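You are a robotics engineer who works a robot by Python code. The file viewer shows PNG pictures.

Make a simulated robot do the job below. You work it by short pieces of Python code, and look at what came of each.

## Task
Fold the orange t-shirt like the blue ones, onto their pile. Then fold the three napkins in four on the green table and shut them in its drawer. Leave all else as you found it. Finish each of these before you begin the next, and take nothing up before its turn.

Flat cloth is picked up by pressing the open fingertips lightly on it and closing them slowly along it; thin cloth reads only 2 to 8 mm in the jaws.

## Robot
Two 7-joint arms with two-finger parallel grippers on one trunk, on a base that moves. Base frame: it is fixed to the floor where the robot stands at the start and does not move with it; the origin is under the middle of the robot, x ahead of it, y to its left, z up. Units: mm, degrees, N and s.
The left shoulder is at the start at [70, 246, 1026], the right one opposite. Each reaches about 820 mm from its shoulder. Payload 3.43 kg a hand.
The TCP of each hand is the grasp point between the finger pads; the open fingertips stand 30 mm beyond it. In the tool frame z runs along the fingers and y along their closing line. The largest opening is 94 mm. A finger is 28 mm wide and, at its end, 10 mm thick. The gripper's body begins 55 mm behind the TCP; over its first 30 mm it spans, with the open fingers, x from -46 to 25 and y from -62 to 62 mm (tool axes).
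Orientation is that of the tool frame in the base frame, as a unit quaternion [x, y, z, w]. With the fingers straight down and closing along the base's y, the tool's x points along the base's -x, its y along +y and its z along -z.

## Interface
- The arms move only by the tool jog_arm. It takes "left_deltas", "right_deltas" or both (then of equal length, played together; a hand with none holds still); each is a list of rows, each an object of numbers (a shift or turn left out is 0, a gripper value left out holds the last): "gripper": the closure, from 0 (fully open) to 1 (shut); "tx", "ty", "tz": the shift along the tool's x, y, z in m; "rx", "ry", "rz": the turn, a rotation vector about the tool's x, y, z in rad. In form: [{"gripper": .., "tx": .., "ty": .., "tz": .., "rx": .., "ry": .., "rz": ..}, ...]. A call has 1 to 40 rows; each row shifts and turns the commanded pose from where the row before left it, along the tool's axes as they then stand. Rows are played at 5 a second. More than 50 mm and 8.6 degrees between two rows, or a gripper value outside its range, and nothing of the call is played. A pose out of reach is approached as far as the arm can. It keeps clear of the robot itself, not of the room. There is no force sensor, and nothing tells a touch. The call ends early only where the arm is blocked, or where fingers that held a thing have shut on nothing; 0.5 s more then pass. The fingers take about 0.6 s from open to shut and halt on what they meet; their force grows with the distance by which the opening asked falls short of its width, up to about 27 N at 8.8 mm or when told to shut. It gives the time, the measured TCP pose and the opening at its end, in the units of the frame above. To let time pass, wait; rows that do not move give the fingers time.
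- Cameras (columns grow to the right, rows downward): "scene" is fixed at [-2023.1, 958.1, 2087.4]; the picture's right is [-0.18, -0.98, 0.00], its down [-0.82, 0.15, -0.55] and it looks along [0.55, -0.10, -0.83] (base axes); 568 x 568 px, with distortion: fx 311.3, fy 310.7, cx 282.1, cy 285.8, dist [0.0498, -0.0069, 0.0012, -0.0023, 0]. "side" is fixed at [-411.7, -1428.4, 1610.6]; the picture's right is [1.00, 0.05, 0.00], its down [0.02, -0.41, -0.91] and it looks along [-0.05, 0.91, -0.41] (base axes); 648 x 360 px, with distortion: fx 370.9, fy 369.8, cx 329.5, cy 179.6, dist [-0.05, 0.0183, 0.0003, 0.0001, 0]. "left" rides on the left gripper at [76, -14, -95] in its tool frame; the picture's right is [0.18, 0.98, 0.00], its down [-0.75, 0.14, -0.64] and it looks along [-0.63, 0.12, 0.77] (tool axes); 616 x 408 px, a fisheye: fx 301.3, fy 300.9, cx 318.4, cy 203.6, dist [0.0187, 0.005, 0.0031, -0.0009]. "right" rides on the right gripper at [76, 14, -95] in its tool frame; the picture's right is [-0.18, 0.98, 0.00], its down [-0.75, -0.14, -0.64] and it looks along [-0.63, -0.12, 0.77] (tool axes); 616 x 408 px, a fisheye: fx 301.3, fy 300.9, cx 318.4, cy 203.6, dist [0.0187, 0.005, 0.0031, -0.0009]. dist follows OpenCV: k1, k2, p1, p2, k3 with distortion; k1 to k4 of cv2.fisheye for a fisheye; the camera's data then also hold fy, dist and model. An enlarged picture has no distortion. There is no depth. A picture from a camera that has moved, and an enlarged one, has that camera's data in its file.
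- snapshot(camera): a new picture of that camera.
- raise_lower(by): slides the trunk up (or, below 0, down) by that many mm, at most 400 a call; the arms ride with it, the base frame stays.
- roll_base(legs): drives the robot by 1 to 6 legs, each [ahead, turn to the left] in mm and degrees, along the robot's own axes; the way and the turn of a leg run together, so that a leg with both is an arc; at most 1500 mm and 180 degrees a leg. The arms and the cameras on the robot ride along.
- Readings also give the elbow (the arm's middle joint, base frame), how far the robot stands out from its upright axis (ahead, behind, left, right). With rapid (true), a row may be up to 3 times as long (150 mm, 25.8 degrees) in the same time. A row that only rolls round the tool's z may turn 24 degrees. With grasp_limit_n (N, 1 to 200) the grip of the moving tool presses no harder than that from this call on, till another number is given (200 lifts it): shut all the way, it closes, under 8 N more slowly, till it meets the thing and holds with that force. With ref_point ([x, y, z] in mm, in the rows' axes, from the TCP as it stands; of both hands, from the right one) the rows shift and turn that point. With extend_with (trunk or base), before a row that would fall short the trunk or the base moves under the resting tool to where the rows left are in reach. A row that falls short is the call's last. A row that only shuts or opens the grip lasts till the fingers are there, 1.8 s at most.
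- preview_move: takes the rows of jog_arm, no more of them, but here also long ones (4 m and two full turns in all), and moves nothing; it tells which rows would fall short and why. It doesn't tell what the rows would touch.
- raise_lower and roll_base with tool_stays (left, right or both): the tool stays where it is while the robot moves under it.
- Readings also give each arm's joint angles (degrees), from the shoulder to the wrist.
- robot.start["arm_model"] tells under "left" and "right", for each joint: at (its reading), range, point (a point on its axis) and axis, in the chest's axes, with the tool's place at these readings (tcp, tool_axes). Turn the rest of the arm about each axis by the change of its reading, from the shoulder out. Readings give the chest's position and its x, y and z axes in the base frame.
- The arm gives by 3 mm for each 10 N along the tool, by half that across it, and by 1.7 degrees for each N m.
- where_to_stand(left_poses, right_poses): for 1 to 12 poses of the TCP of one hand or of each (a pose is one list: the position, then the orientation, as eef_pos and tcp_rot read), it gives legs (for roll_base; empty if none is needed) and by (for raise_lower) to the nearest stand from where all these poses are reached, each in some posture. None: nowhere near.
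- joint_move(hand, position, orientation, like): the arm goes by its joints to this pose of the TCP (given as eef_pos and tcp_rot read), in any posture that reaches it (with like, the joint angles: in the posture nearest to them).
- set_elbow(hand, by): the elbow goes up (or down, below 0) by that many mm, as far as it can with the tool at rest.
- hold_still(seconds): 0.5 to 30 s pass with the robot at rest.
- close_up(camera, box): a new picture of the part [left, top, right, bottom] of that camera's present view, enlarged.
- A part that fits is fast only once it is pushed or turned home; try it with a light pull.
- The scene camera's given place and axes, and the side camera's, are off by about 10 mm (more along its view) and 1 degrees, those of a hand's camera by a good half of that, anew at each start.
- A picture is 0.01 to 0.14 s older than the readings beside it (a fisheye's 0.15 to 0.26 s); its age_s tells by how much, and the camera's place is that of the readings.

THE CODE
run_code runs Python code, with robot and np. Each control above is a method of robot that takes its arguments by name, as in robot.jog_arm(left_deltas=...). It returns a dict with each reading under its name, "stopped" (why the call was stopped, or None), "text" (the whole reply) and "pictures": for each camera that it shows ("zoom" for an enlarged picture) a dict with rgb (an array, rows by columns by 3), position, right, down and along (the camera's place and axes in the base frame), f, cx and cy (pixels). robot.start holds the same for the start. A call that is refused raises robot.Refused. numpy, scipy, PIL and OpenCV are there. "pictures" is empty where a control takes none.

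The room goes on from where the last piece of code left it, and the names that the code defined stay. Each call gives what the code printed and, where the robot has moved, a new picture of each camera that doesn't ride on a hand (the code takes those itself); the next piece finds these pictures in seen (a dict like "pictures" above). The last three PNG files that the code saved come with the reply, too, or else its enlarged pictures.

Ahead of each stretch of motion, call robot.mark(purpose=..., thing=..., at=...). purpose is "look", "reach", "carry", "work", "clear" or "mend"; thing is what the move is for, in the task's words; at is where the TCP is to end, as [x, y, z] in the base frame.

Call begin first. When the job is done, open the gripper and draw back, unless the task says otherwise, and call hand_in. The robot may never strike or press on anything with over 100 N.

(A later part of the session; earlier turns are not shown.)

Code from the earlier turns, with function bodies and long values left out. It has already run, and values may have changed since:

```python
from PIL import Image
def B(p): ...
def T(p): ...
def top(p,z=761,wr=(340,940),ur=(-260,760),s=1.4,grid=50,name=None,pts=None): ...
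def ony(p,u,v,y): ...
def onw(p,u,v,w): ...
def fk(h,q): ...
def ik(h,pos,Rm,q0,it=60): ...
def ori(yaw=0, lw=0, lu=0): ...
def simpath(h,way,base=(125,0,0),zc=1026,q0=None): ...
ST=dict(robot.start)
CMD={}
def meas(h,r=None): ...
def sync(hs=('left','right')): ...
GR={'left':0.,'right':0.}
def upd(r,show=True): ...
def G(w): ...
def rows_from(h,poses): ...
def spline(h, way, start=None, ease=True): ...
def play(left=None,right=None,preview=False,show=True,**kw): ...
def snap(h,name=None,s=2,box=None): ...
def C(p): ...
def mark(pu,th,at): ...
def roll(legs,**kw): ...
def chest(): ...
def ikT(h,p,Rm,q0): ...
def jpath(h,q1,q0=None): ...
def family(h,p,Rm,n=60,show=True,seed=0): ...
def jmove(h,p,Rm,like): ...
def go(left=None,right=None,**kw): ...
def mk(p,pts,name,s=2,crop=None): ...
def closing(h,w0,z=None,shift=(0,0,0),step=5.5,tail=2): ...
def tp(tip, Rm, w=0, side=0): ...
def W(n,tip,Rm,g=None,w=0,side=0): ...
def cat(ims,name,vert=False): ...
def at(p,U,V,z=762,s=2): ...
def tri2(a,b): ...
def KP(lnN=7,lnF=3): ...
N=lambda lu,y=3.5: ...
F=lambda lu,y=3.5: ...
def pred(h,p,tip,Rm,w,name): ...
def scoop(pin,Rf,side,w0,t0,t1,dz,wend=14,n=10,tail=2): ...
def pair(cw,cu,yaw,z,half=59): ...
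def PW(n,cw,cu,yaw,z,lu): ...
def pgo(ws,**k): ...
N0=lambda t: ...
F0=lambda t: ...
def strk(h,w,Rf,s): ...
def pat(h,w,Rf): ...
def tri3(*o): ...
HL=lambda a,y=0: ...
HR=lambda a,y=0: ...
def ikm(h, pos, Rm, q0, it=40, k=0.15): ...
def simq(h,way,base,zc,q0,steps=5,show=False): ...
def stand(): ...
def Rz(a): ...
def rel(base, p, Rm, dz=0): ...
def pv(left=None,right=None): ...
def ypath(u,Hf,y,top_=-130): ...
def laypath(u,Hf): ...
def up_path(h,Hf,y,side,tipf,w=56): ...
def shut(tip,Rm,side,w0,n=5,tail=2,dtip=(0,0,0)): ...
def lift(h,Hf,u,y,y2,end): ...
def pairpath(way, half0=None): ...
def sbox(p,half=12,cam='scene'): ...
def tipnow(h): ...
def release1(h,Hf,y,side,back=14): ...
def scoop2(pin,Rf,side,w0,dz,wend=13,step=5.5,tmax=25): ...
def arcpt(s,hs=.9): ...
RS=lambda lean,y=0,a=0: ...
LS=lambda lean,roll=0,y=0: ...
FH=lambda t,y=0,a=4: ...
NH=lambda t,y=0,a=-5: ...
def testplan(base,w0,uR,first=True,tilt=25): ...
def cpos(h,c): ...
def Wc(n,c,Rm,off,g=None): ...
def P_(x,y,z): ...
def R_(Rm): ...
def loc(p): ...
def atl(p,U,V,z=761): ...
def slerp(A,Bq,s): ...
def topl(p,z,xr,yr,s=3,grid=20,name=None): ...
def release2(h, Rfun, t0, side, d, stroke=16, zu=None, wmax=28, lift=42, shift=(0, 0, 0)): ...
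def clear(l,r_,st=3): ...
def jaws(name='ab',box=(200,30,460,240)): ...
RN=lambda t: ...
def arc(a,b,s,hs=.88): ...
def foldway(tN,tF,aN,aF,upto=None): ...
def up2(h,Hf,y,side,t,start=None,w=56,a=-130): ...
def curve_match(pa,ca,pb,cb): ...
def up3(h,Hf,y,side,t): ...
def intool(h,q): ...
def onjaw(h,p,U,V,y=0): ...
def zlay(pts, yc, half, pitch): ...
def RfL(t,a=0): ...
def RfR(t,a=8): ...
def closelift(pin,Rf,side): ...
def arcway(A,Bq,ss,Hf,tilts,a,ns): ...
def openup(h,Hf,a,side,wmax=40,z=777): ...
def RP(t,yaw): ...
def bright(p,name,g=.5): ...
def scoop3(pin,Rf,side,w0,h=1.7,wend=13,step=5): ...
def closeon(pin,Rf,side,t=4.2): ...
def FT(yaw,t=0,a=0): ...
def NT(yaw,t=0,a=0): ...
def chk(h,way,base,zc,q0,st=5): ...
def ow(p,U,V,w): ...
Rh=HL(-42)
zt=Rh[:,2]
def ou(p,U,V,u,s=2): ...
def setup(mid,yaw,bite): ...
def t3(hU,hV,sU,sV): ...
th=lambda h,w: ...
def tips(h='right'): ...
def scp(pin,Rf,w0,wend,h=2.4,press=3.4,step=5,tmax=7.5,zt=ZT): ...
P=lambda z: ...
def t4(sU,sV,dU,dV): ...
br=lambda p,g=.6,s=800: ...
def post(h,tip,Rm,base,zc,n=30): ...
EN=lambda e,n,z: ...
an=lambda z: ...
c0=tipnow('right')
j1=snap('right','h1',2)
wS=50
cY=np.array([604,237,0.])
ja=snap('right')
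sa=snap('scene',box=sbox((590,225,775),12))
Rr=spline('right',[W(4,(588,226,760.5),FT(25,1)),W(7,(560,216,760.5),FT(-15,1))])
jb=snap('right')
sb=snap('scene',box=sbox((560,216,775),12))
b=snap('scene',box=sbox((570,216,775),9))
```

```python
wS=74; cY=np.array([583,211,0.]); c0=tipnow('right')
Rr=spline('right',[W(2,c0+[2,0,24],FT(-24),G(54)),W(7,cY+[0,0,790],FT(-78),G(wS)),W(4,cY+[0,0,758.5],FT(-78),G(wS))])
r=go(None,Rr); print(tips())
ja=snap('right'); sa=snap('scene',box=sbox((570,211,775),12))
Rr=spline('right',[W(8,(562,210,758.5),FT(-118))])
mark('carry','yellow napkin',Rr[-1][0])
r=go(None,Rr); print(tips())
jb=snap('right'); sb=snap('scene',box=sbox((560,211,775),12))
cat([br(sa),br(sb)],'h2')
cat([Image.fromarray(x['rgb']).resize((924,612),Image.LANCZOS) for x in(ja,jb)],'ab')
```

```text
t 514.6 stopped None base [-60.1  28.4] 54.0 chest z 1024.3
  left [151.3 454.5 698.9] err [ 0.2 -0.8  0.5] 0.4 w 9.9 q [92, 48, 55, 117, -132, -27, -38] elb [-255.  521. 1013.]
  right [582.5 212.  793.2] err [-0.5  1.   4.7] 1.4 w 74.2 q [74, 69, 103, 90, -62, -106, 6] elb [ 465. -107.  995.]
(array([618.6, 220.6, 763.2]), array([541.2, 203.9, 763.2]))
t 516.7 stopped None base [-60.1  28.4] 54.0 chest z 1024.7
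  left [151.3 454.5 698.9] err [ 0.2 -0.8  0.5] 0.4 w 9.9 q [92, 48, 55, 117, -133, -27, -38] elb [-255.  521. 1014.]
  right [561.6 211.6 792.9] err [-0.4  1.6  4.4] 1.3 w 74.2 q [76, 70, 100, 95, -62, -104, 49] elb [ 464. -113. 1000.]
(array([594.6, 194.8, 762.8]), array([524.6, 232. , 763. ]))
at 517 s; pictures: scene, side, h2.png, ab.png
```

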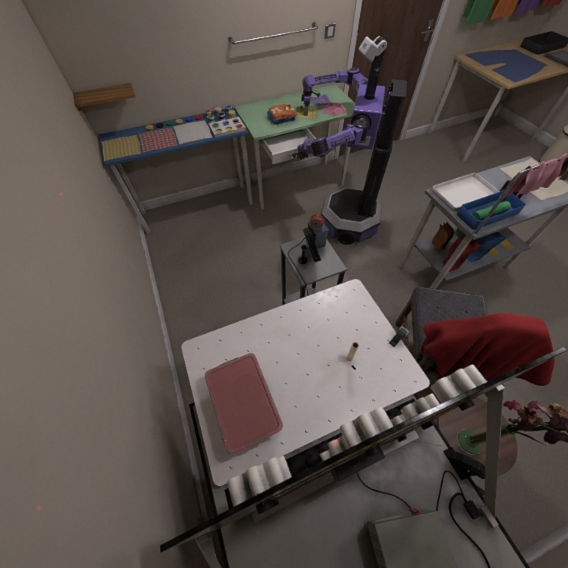

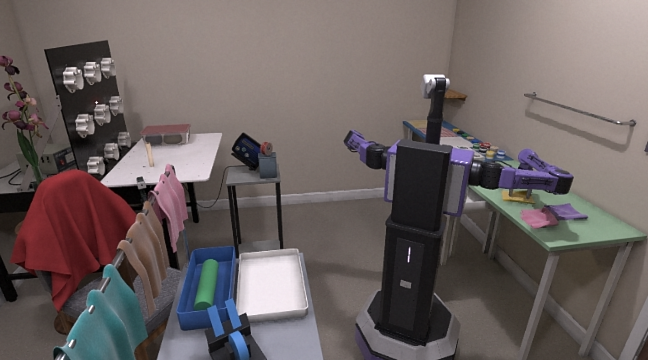

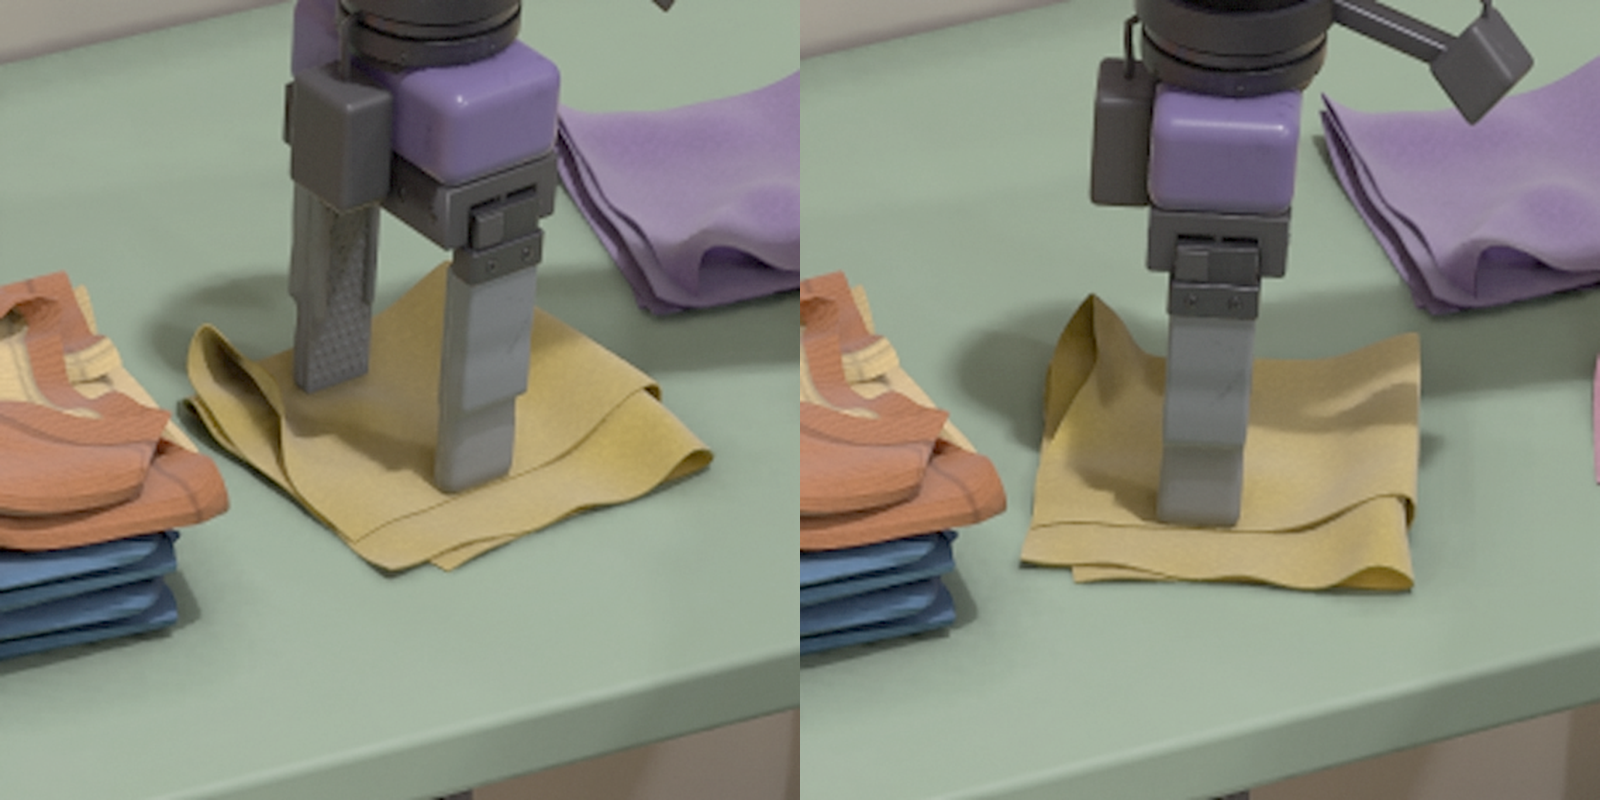

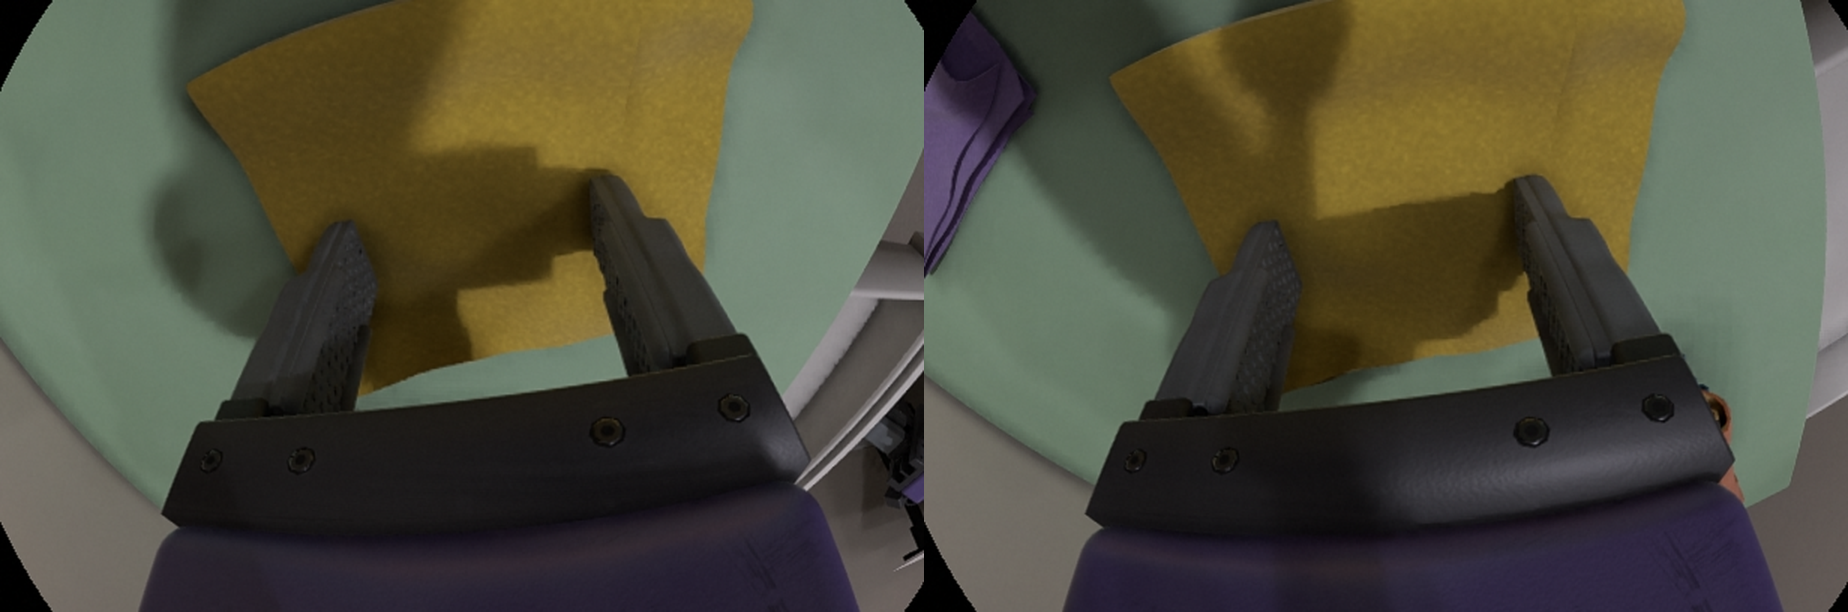

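```python
zS=758.5
Rr=spline('right',[W(5,(536,204,zS),FT(-146)),W(5,(496,186,zS+.3),FT(-173)),W(6,(449,174,zS+.6),FT(-181))])
print(simq('right',[(x[0],x[1]) for x in (Rr[4],Rr[9],Rr[-1])],stand(),1025,ST['right_joint angles'],4,True))
mark('carry','yellow napkin',Rr[-1][0])
r=go(None,Rr); print(tips())
jb=snap('right','h1',2); sb=snap('scene',box=sbox((430,180,765),11)); bright(sb,'h2',.6); sc=sb
z1=snap('side','h3',2,box=[475,180,547,220])
```

```text
right [536. 204. 788.] err 0.1 [  89.   72.   84.  101.  -61. -100.   80.] marg 43.0 4 elbow [ 465. -122. 1020.] wrist [536. 204. 978.]
right [496. 186. 789.] err 0.2 [ 91.  77.  81. 111. -62. -99. 112.] marg 33.0 4 elbow [ 459. -145. 1022.] wrist [496. 186. 979.]
right [449. 174. 789.] err 0.1 [  92.   80.   80.  121.  -63. -100.  128.] marg 23.0 4 elbow [ 454. -159. 1022.] wrist [449. 174. 979.]
(np.float64(0.17399796211653795), np.float64(22.53738961229766), array([ 91.7,  79.7,  80.2, 121.5, -63.3, -99.7, 127.6]))
t 520.2 stopped None base [-60.   28.4] 54.0 chest z 1024.8
  left [151.3 454.5 698.9] err [ 0.2 -0.8  0.5] 0.4 w 9.9 q [92, 48, 55, 117, -133, -27, -38] elb [-255.  521. 1014.]
  right [448.9 175.9 792.9] err [-0.1  1.9  3.8] 0.8 w 74.2 q [80, 80, 93, 122, -64, -102, 128] elb [ 451. -160. 1013.]
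(array([448.5, 139.2, 762.5]), array([449.6, 218.4, 763.4]))
at 520 s; pictures: scene, side, h1.png, h2.png, h3.png
```

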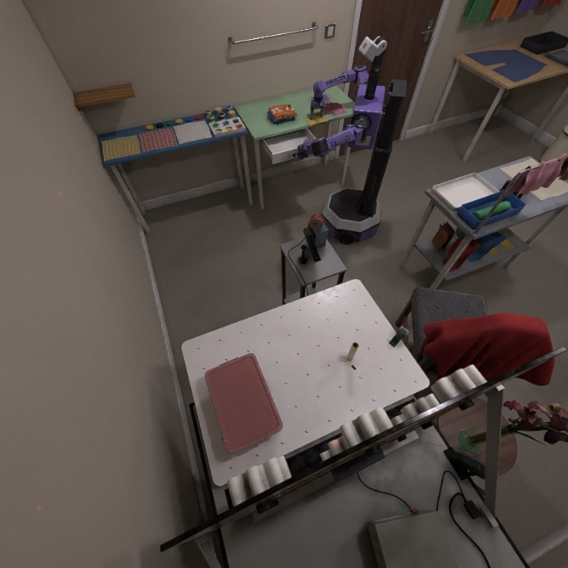

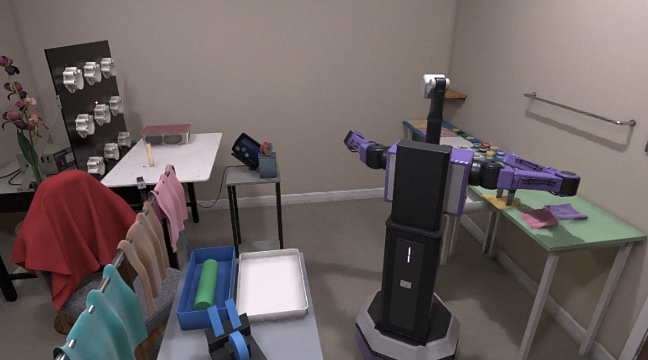

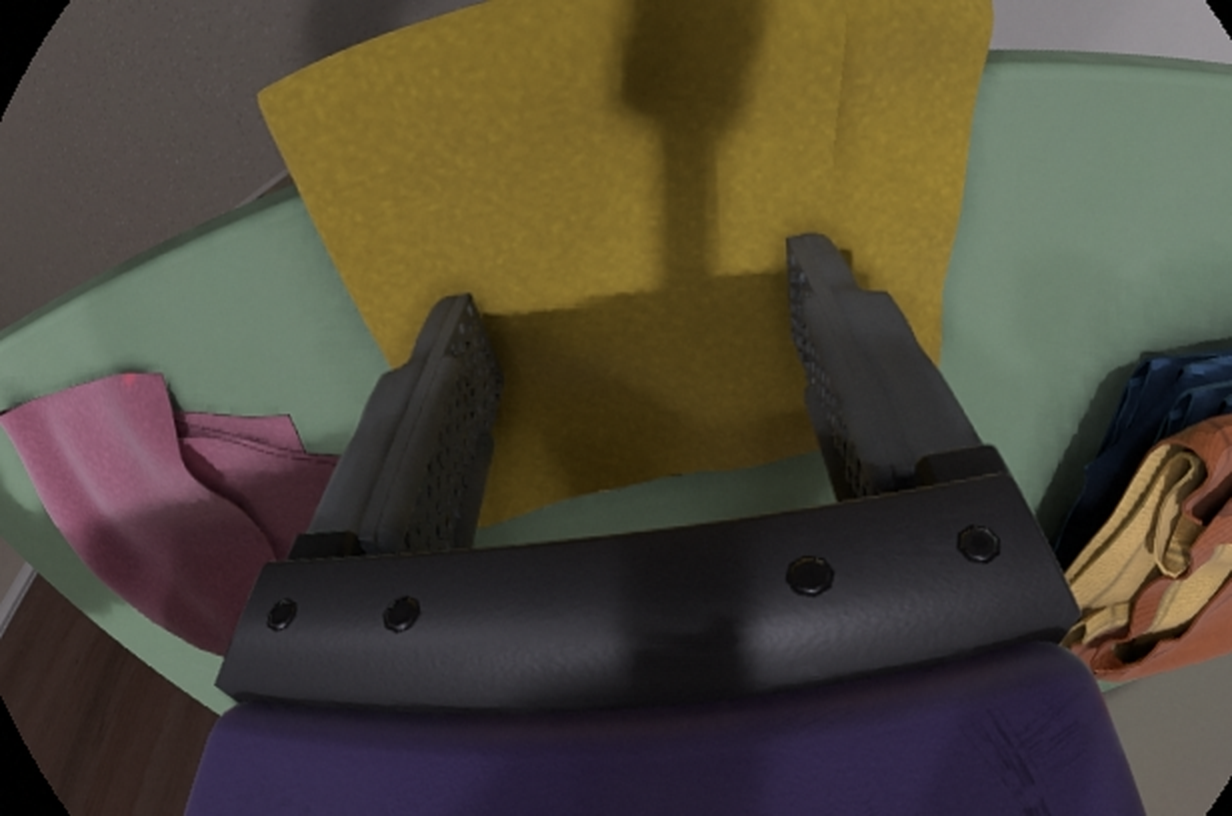

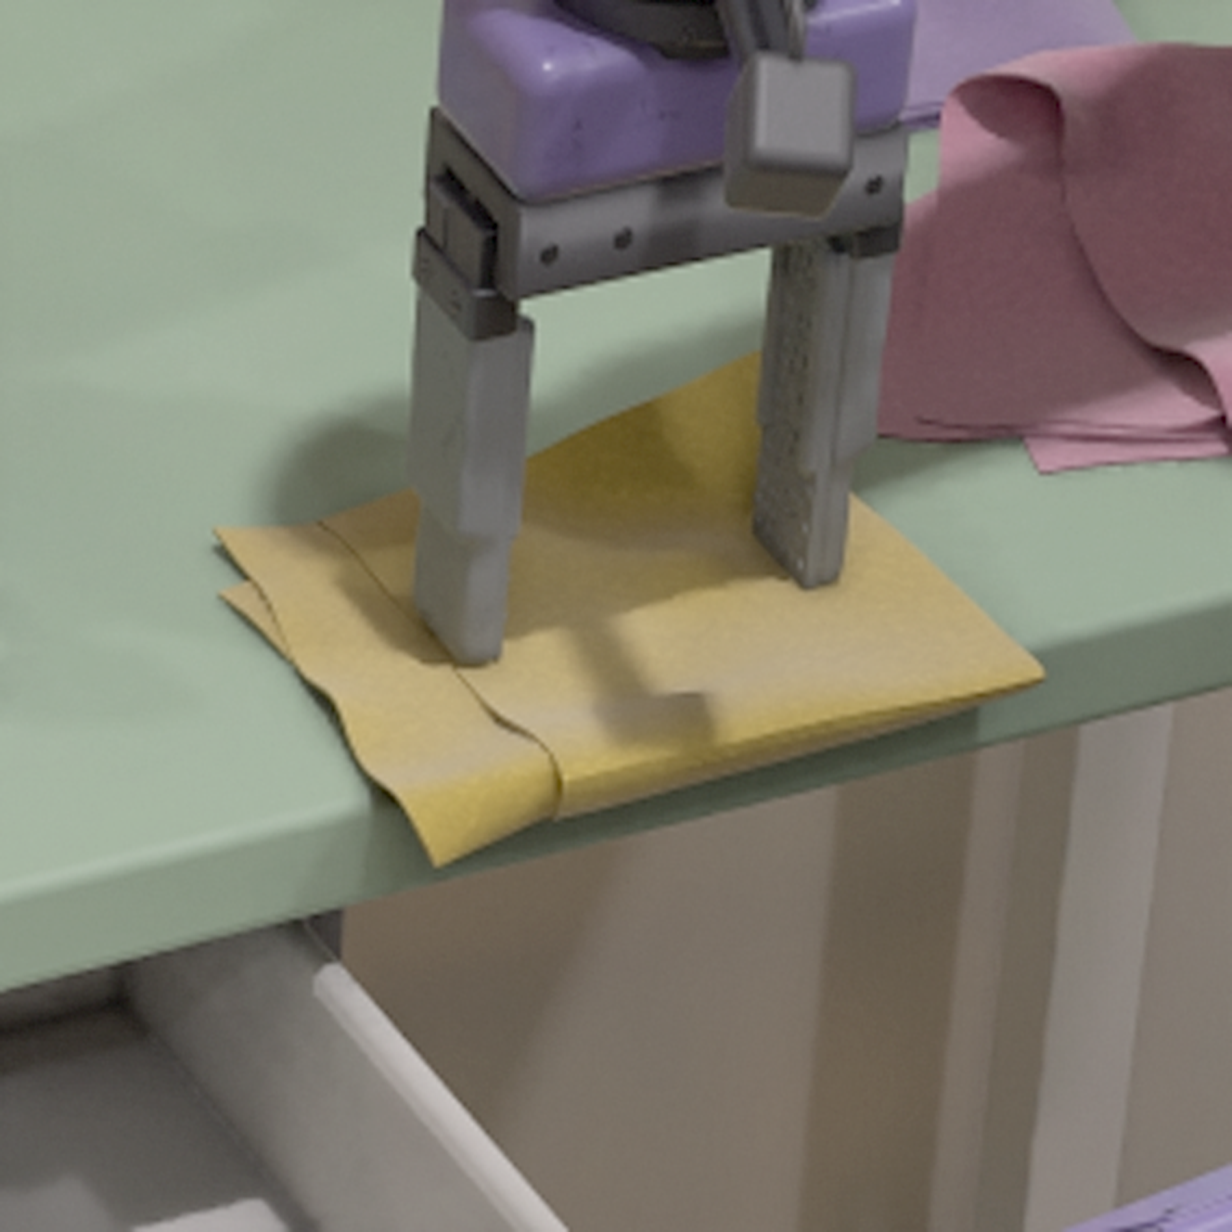

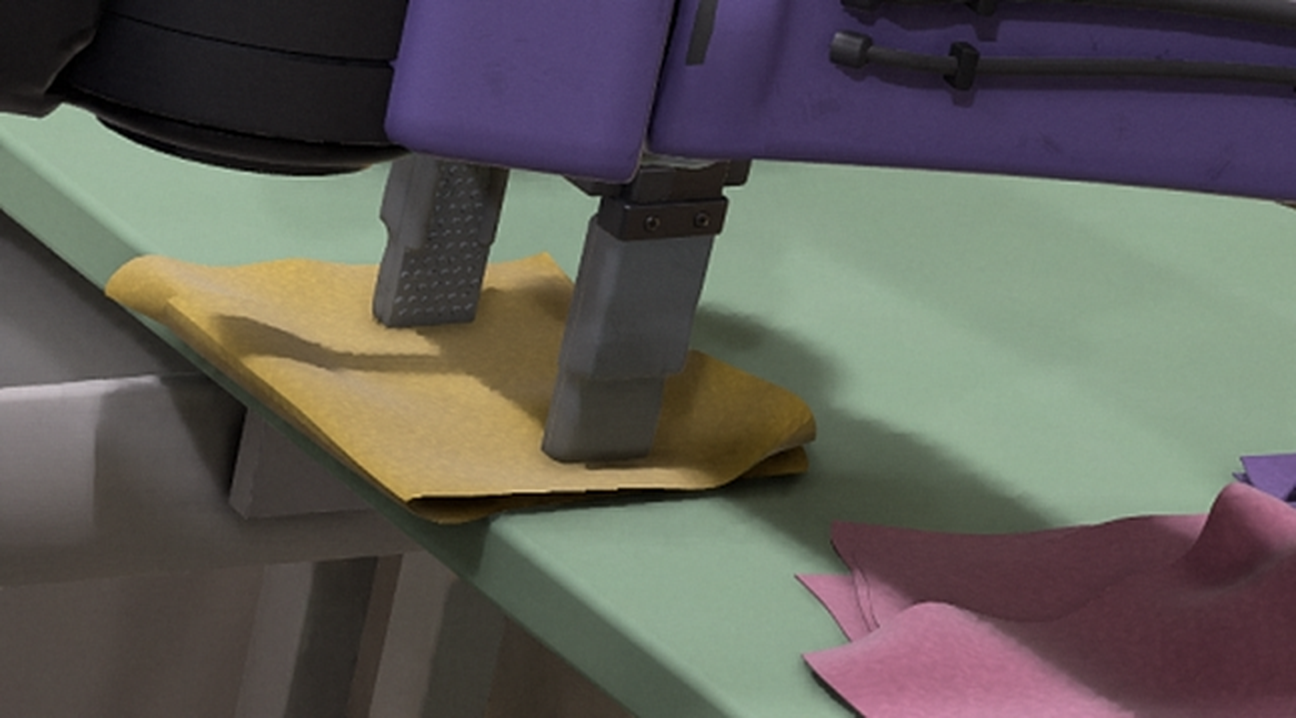

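```python
S=stand(); Rb=Rz(S[2]); o=np.array([S[0],S[1],1025])
tA=np.array([120,440,800.]); RA=HL(-48)
e_,m_,qA=simq('left',[(tp(tipnow('left')-zt*45,Rh),Rh),(tp(tA,RA),RA)],S,1025,ST['left_joint angles'],5,True)
tB=np.array([325,182,790.]); RB=HR(-80)
qB,e=ikm('left',Rb.T@(tp(tB,RB)-o),Rb.T@RB,[54,8,72,106,-62,63,-8]); print(qB,e)
def hull(h,q):
    p,Rc,pts,_=fk(h,q); P=Rb@p+o; Rm=Rb@Rc
    loc_=[(x,y,z) for x in(-46,25) for y in(-62,62) for z in(-55,-110)]+[(x,y,30) for x in(-14,14) for y in(-35,35)]+[(100,-14,-95),(76,-14,-75)]
    return P,Rm,P+np.array(loc_)@Rm.T,Rb@pts[3]+o,Rb@pts[5]+o
for s in np.linspace(0,1,9):
    P_t,Rm,H,el,wr=hull('left',qA+(qB-qA)*s)
    print(round(s,2),'tip',(P_t+Rm[:,2]*30).round(0),'z-axis',Rm[:,2].round(2),'lowest',H[H[:,2].argmin()].round(0),'wrist',wr.round(0),'elb',el.round(0))
print(at(jb,262,95,765).round(0),at(jb,990,52,760.8).round(0),at(jb,295,197,760.8).round(0))
```

```text
left [121. 455. 732.] err 0.0 [  93.   58.   58.  125. -122.  -31.  -49.] marg 19.0 4 elbow [-304.  508. 1020.] wrist [ -6. 455. 873.]
left [ 98. 440. 820.] err 0.0 [ 105.   71.   58.  138. -111.  -33.  -56.] marg 6.0 4 elbow [-363.  481. 1041.] wrist [-44. 440. 947.]
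[ 60.1  11.   74.1 115.7 -45.   65.9 -18.8] 0.0042676845867917045
0.0 tip [120. 440. 800.] z-axis [ 0.7  0.  -0.7] lowest [ 97. 426. 774.] wrist [-44. 440. 947.] elb [-363.  481. 1041.]
0.12 tip [152. 378. 797.] z-axis [ 0.8 -0.2 -0.6] lowest [130. 381. 766.] wrist [-19. 427. 926.] elb [-329.  499. 1035.]
0.25 tip [182. 324. 805.] z-axis [ 0.8 -0.4 -0.5] lowest [161. 314. 776.] wrist [  5. 409. 904.] elb [-292.  511. 1023.]
0.38 tip [212. 281. 819.] z-axis [ 0.8 -0.5 -0.3] lowest [ 90. 368. 760.] wrist [ 28. 384. 883.] elb [-255.  518. 1005.]
0.5 tip [242. 251. 833.] z-axis [ 0.9 -0.5 -0.1] lowest [111. 297. 752.] wrist [ 49. 353. 863.] elb [-218.  518.  983.]
0.62 tip [271. 231. 840.] z-axis [ 0.9 -0.4 -0. ] lowest [132. 229. 759.] wrist [ 68. 316. 846.] elb [-183.  510.  956.]
0.75 tip [296. 217. 836.] z-axis [ 1.  -0.3  0. ] lowest [168. 276. 772.] wrist [ 84. 275. 834.] elb [-150.  496.  928.]
0.88 tip [316. 203. 818.] z-axis [ 1.  -0.1 -0. ] lowest [228. 212. 755.] wrist [ 98. 229. 828.] elb [-121.  474.  900.]
1.0 tip [325. 182. 790.] z-axis [ 1.  -0.  -0.2] lowest [231. 228. 744.] wrist [108. 182. 828.] elb [-95. 445. 874.]
[373. 109. 765.] [397. 266. 761.] [399. 103. 761.]
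at 520 s; pictures: none, as the robot has not moved
```

```python
tl=tipnow('left')
L=[(CMD['left'][0],Rh,G(28))]+spline('left',[W(3,tl-zt*42,Rh,G(28)),W(4,(140,440,805),HL(-46),G(50))],start=(CMD['left'][0],Rh,G(28)))
mark('clear','drawer handle',L[-1][0])
r=go(L,None)
tB=np.array([325,182,805.]); RB=HR(-80)
mark('reach','yellow napkin',tp(tB,RB))
r=jmove('left',tp(tB,RB),RB,qB)
jl=snap('left','h1',2)
sb=snap('scene','h2',2,box=[262,90,352,180])
```

```text
t 522.7 stopped None base [-60.1  28.4] 54.0 chest z 1025.5
  left [117.9 439.5 826.9] err [-0.5 -0.5  1.1] 0.2 w 49.9 q [115, 62, 51, 135, -111, -32, -47] elb [-328.  498. 1074.]
  right [448.8 176.  792.9] err [-0.2  2.   3.8] 0.7 w 74.2 q [80, 80, 93, 122, -64, -102, 128] elb [ 451. -160. 1014.]
t 525.2 stopped None base [-60.1  28.4] 54.0 chest z 1025.5
  left [295.6 181.9 810.5] err [ 0.1 -0.1  0.3] 0.2 w 49.9 q [62, 10, 75, 117, -43, 67, -20] elb [-90. 450. 881.]
  right [448.7 176.1 792.9] err [-0.3  2.1  3.8] 0.7 w 74.2 q [80, 80, 93, 122, -64, -102, 128] elb [ 451. -160. 1014.]
at 525 s; pictures: scene, side, h1.png, h2.png
```

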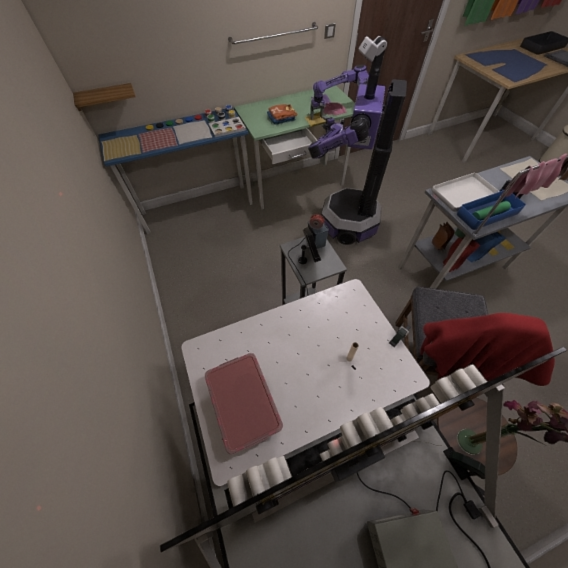

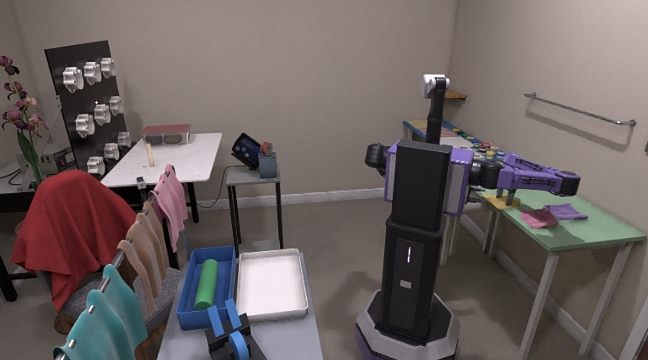

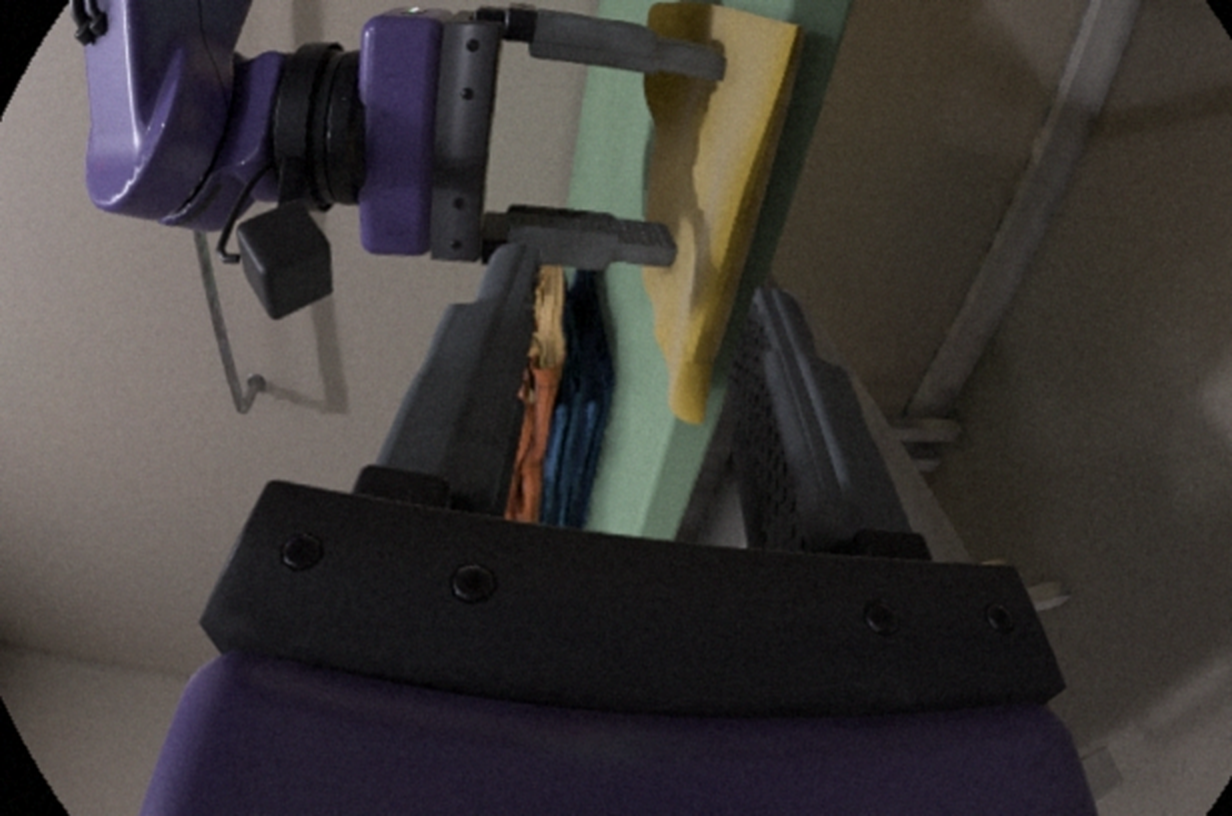

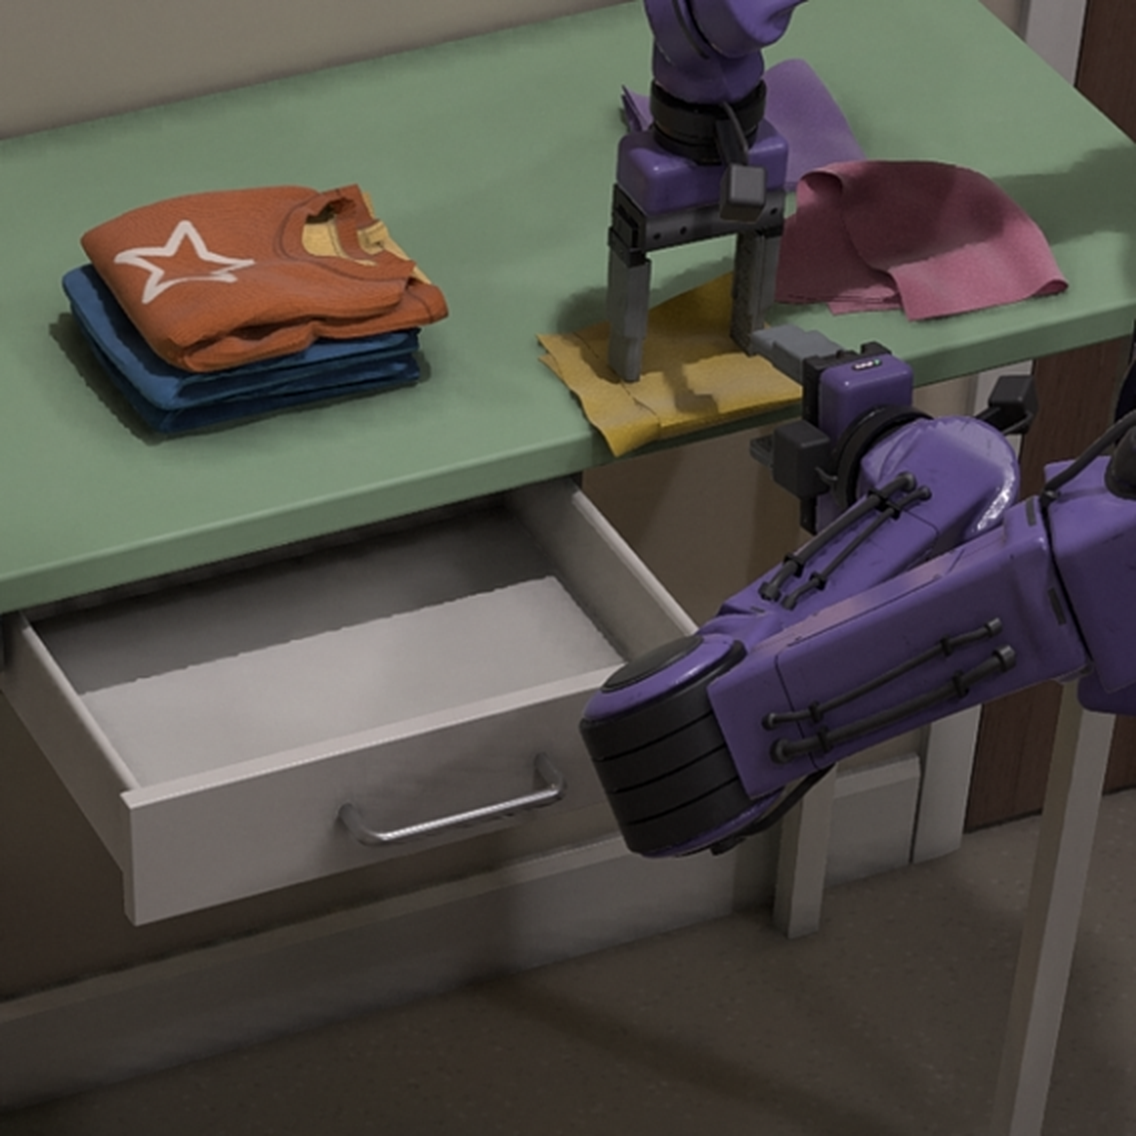

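```python
Rg=HR(-84); ug=181
L=spline('left',[W(4,(350,ug,768),HR(-83),G(50)),W(4,(384,ug,763),Rg,G(50))])
Rr=spline('right',[W(4,(440,174,759.1),FT(-181))])
mark('reach','yellow napkin',L[-1][0])
r=go(L,Rr)
jl=snap('left','h1',2,box=[170,0,470,300])
jr=snap('right','h3',2)
sb=snap('scene',box=sbox((390,190,765),13)); bright(sb,'h2',.6); sc=sb
```

```text
t 527.2 stopped None base [-60.1  28.4] 54.0 chest z 1024.8
  left [354.1 181.  765.6] err [-0.   0.  -0.5] 0.1 w 49.9 q [56, 2, 75, 98, -52, 57, -8] elb [-66. 413. 855.]
  right [439.6 175.6 793. ] err [-0.4  1.6  3.9] 0.7 w 74.2 q [81, 80, 92, 123, -64, -102, 130] elb [ 451. -160. 1013.]
at 527 s; pictures: scene, side, h1.png, h3.png, h2.png
```

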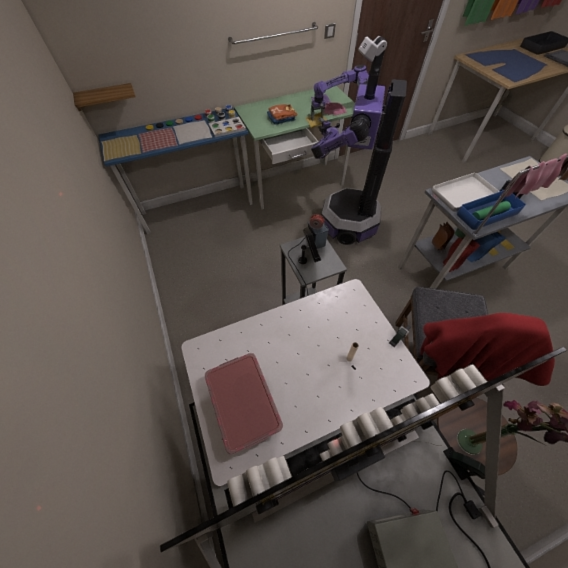

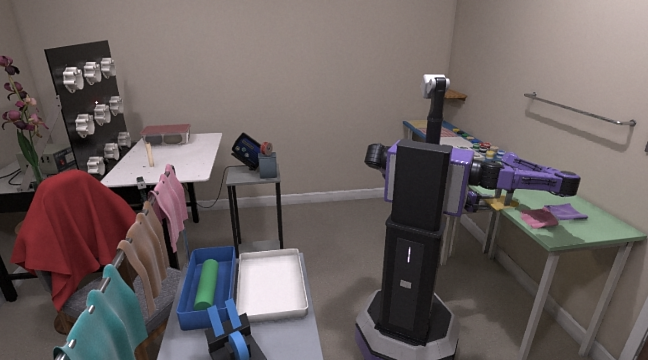

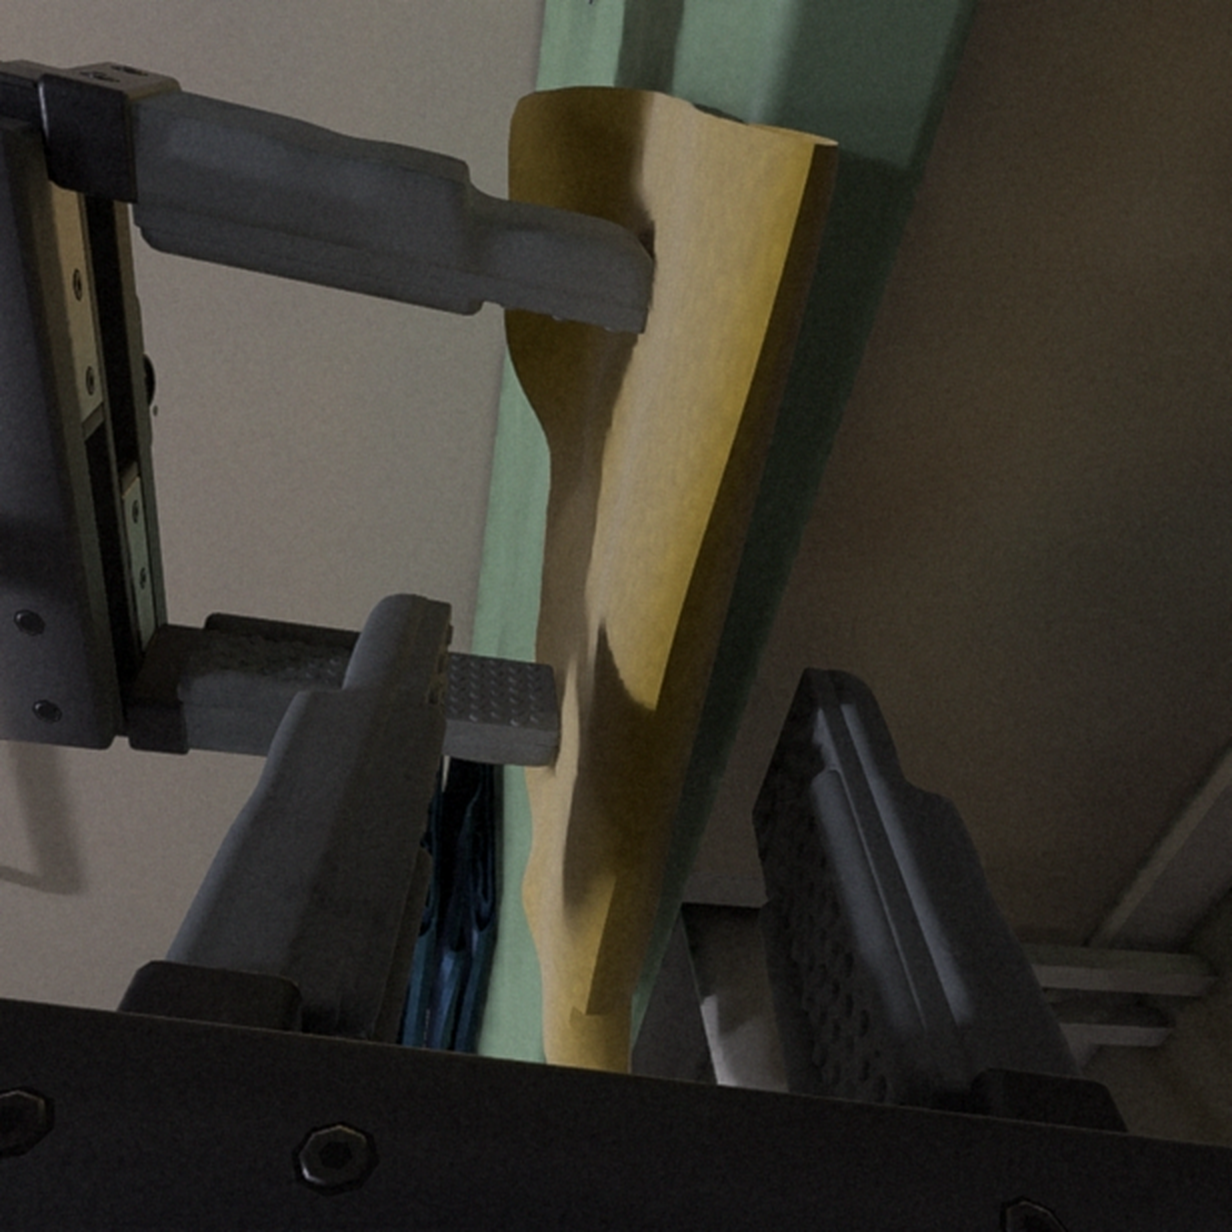

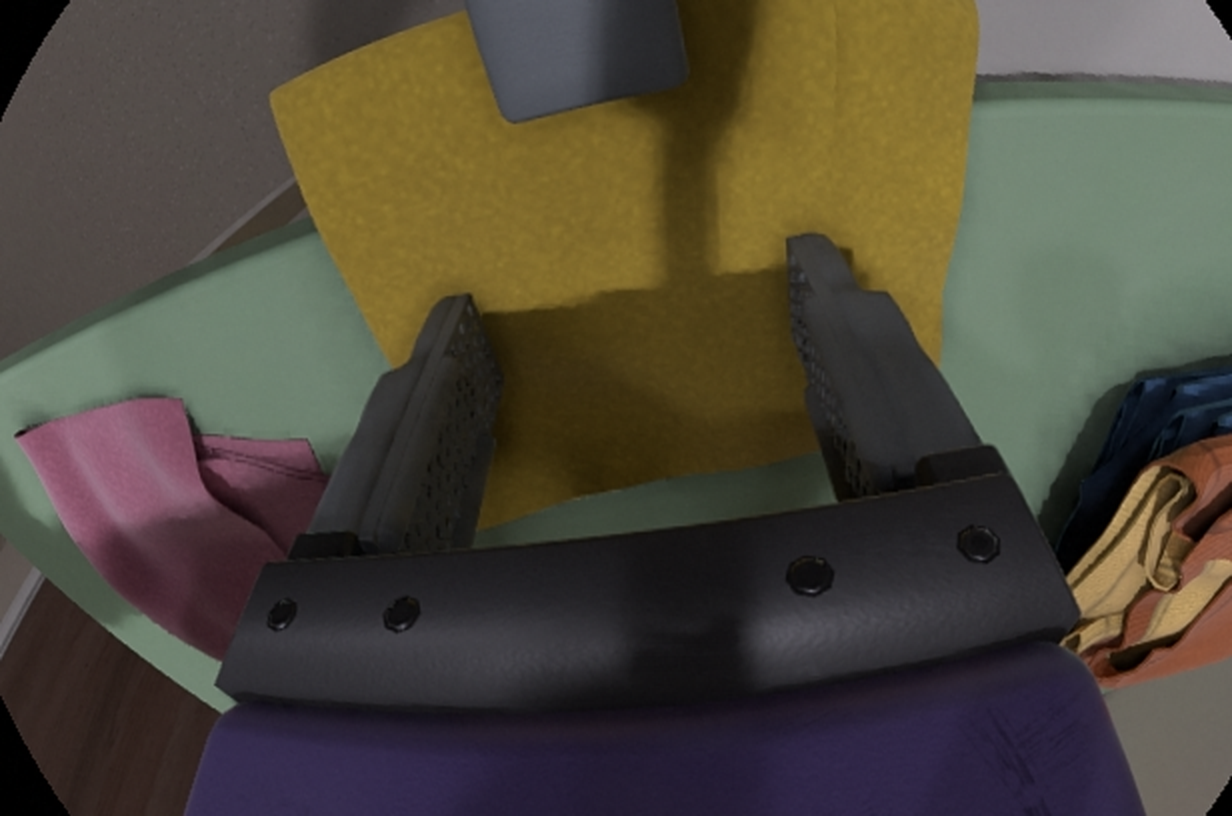

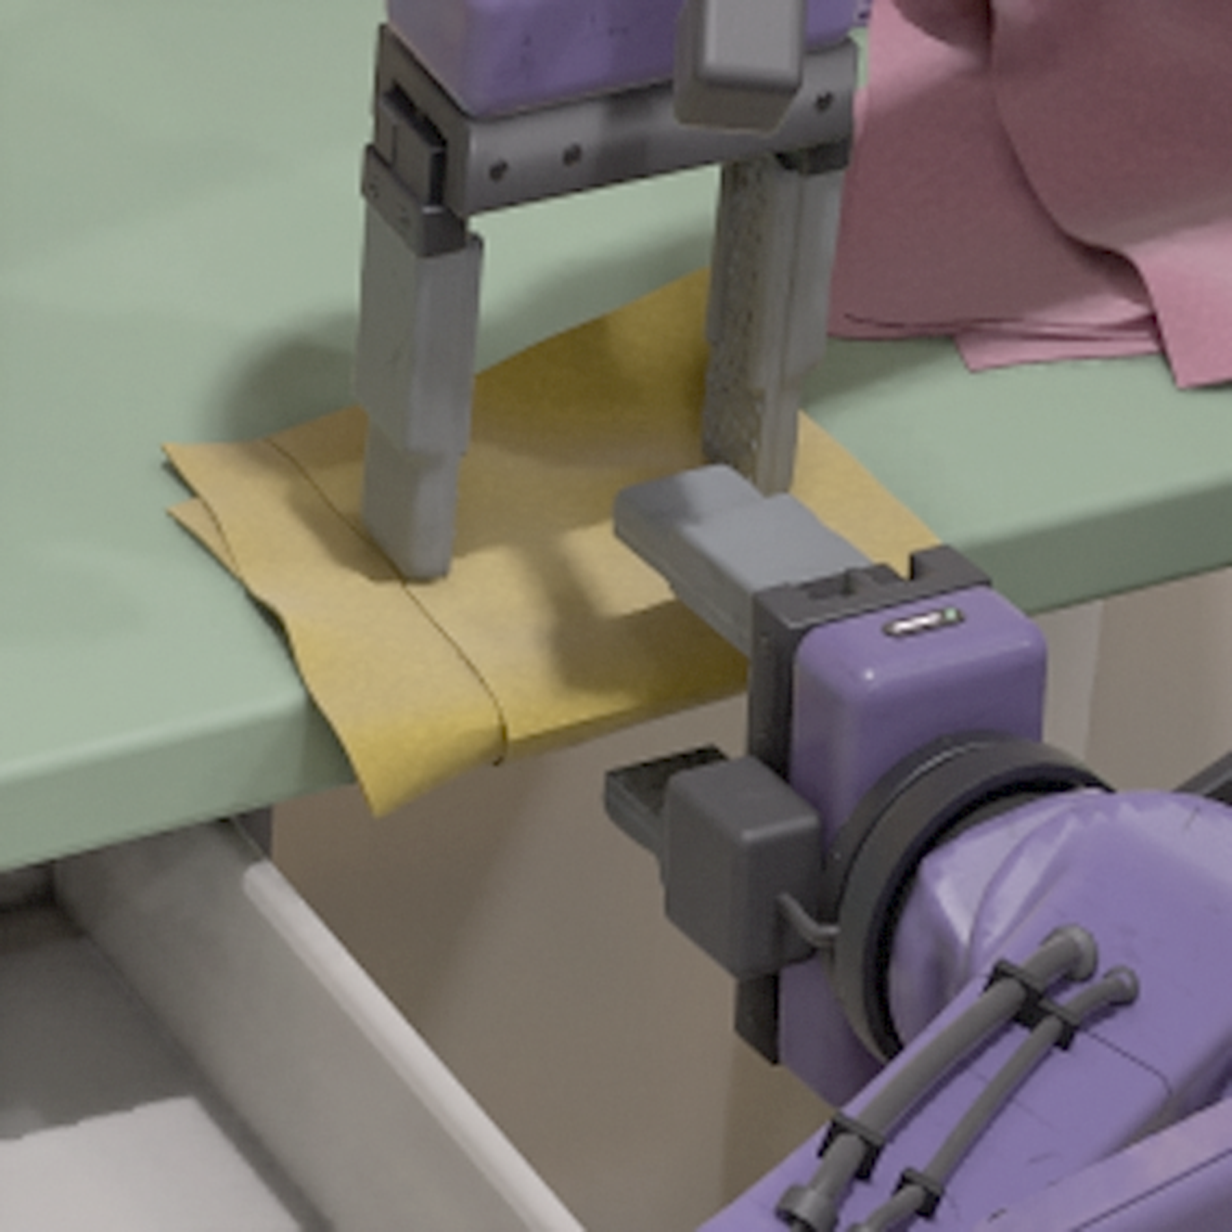

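```python
import inspect
print(GR)
p=snap('scene',box=[262,90,352,180]); bright(p,'a',.7)
pl=snap('left','l',2); pr=snap('right','r',2)
```

```text
{'left': np.float64(0.46808510638297873), 'right': np.float64(0.21276595744680848)}
at 527 s; pictures: a.png, l.png, r.png
```

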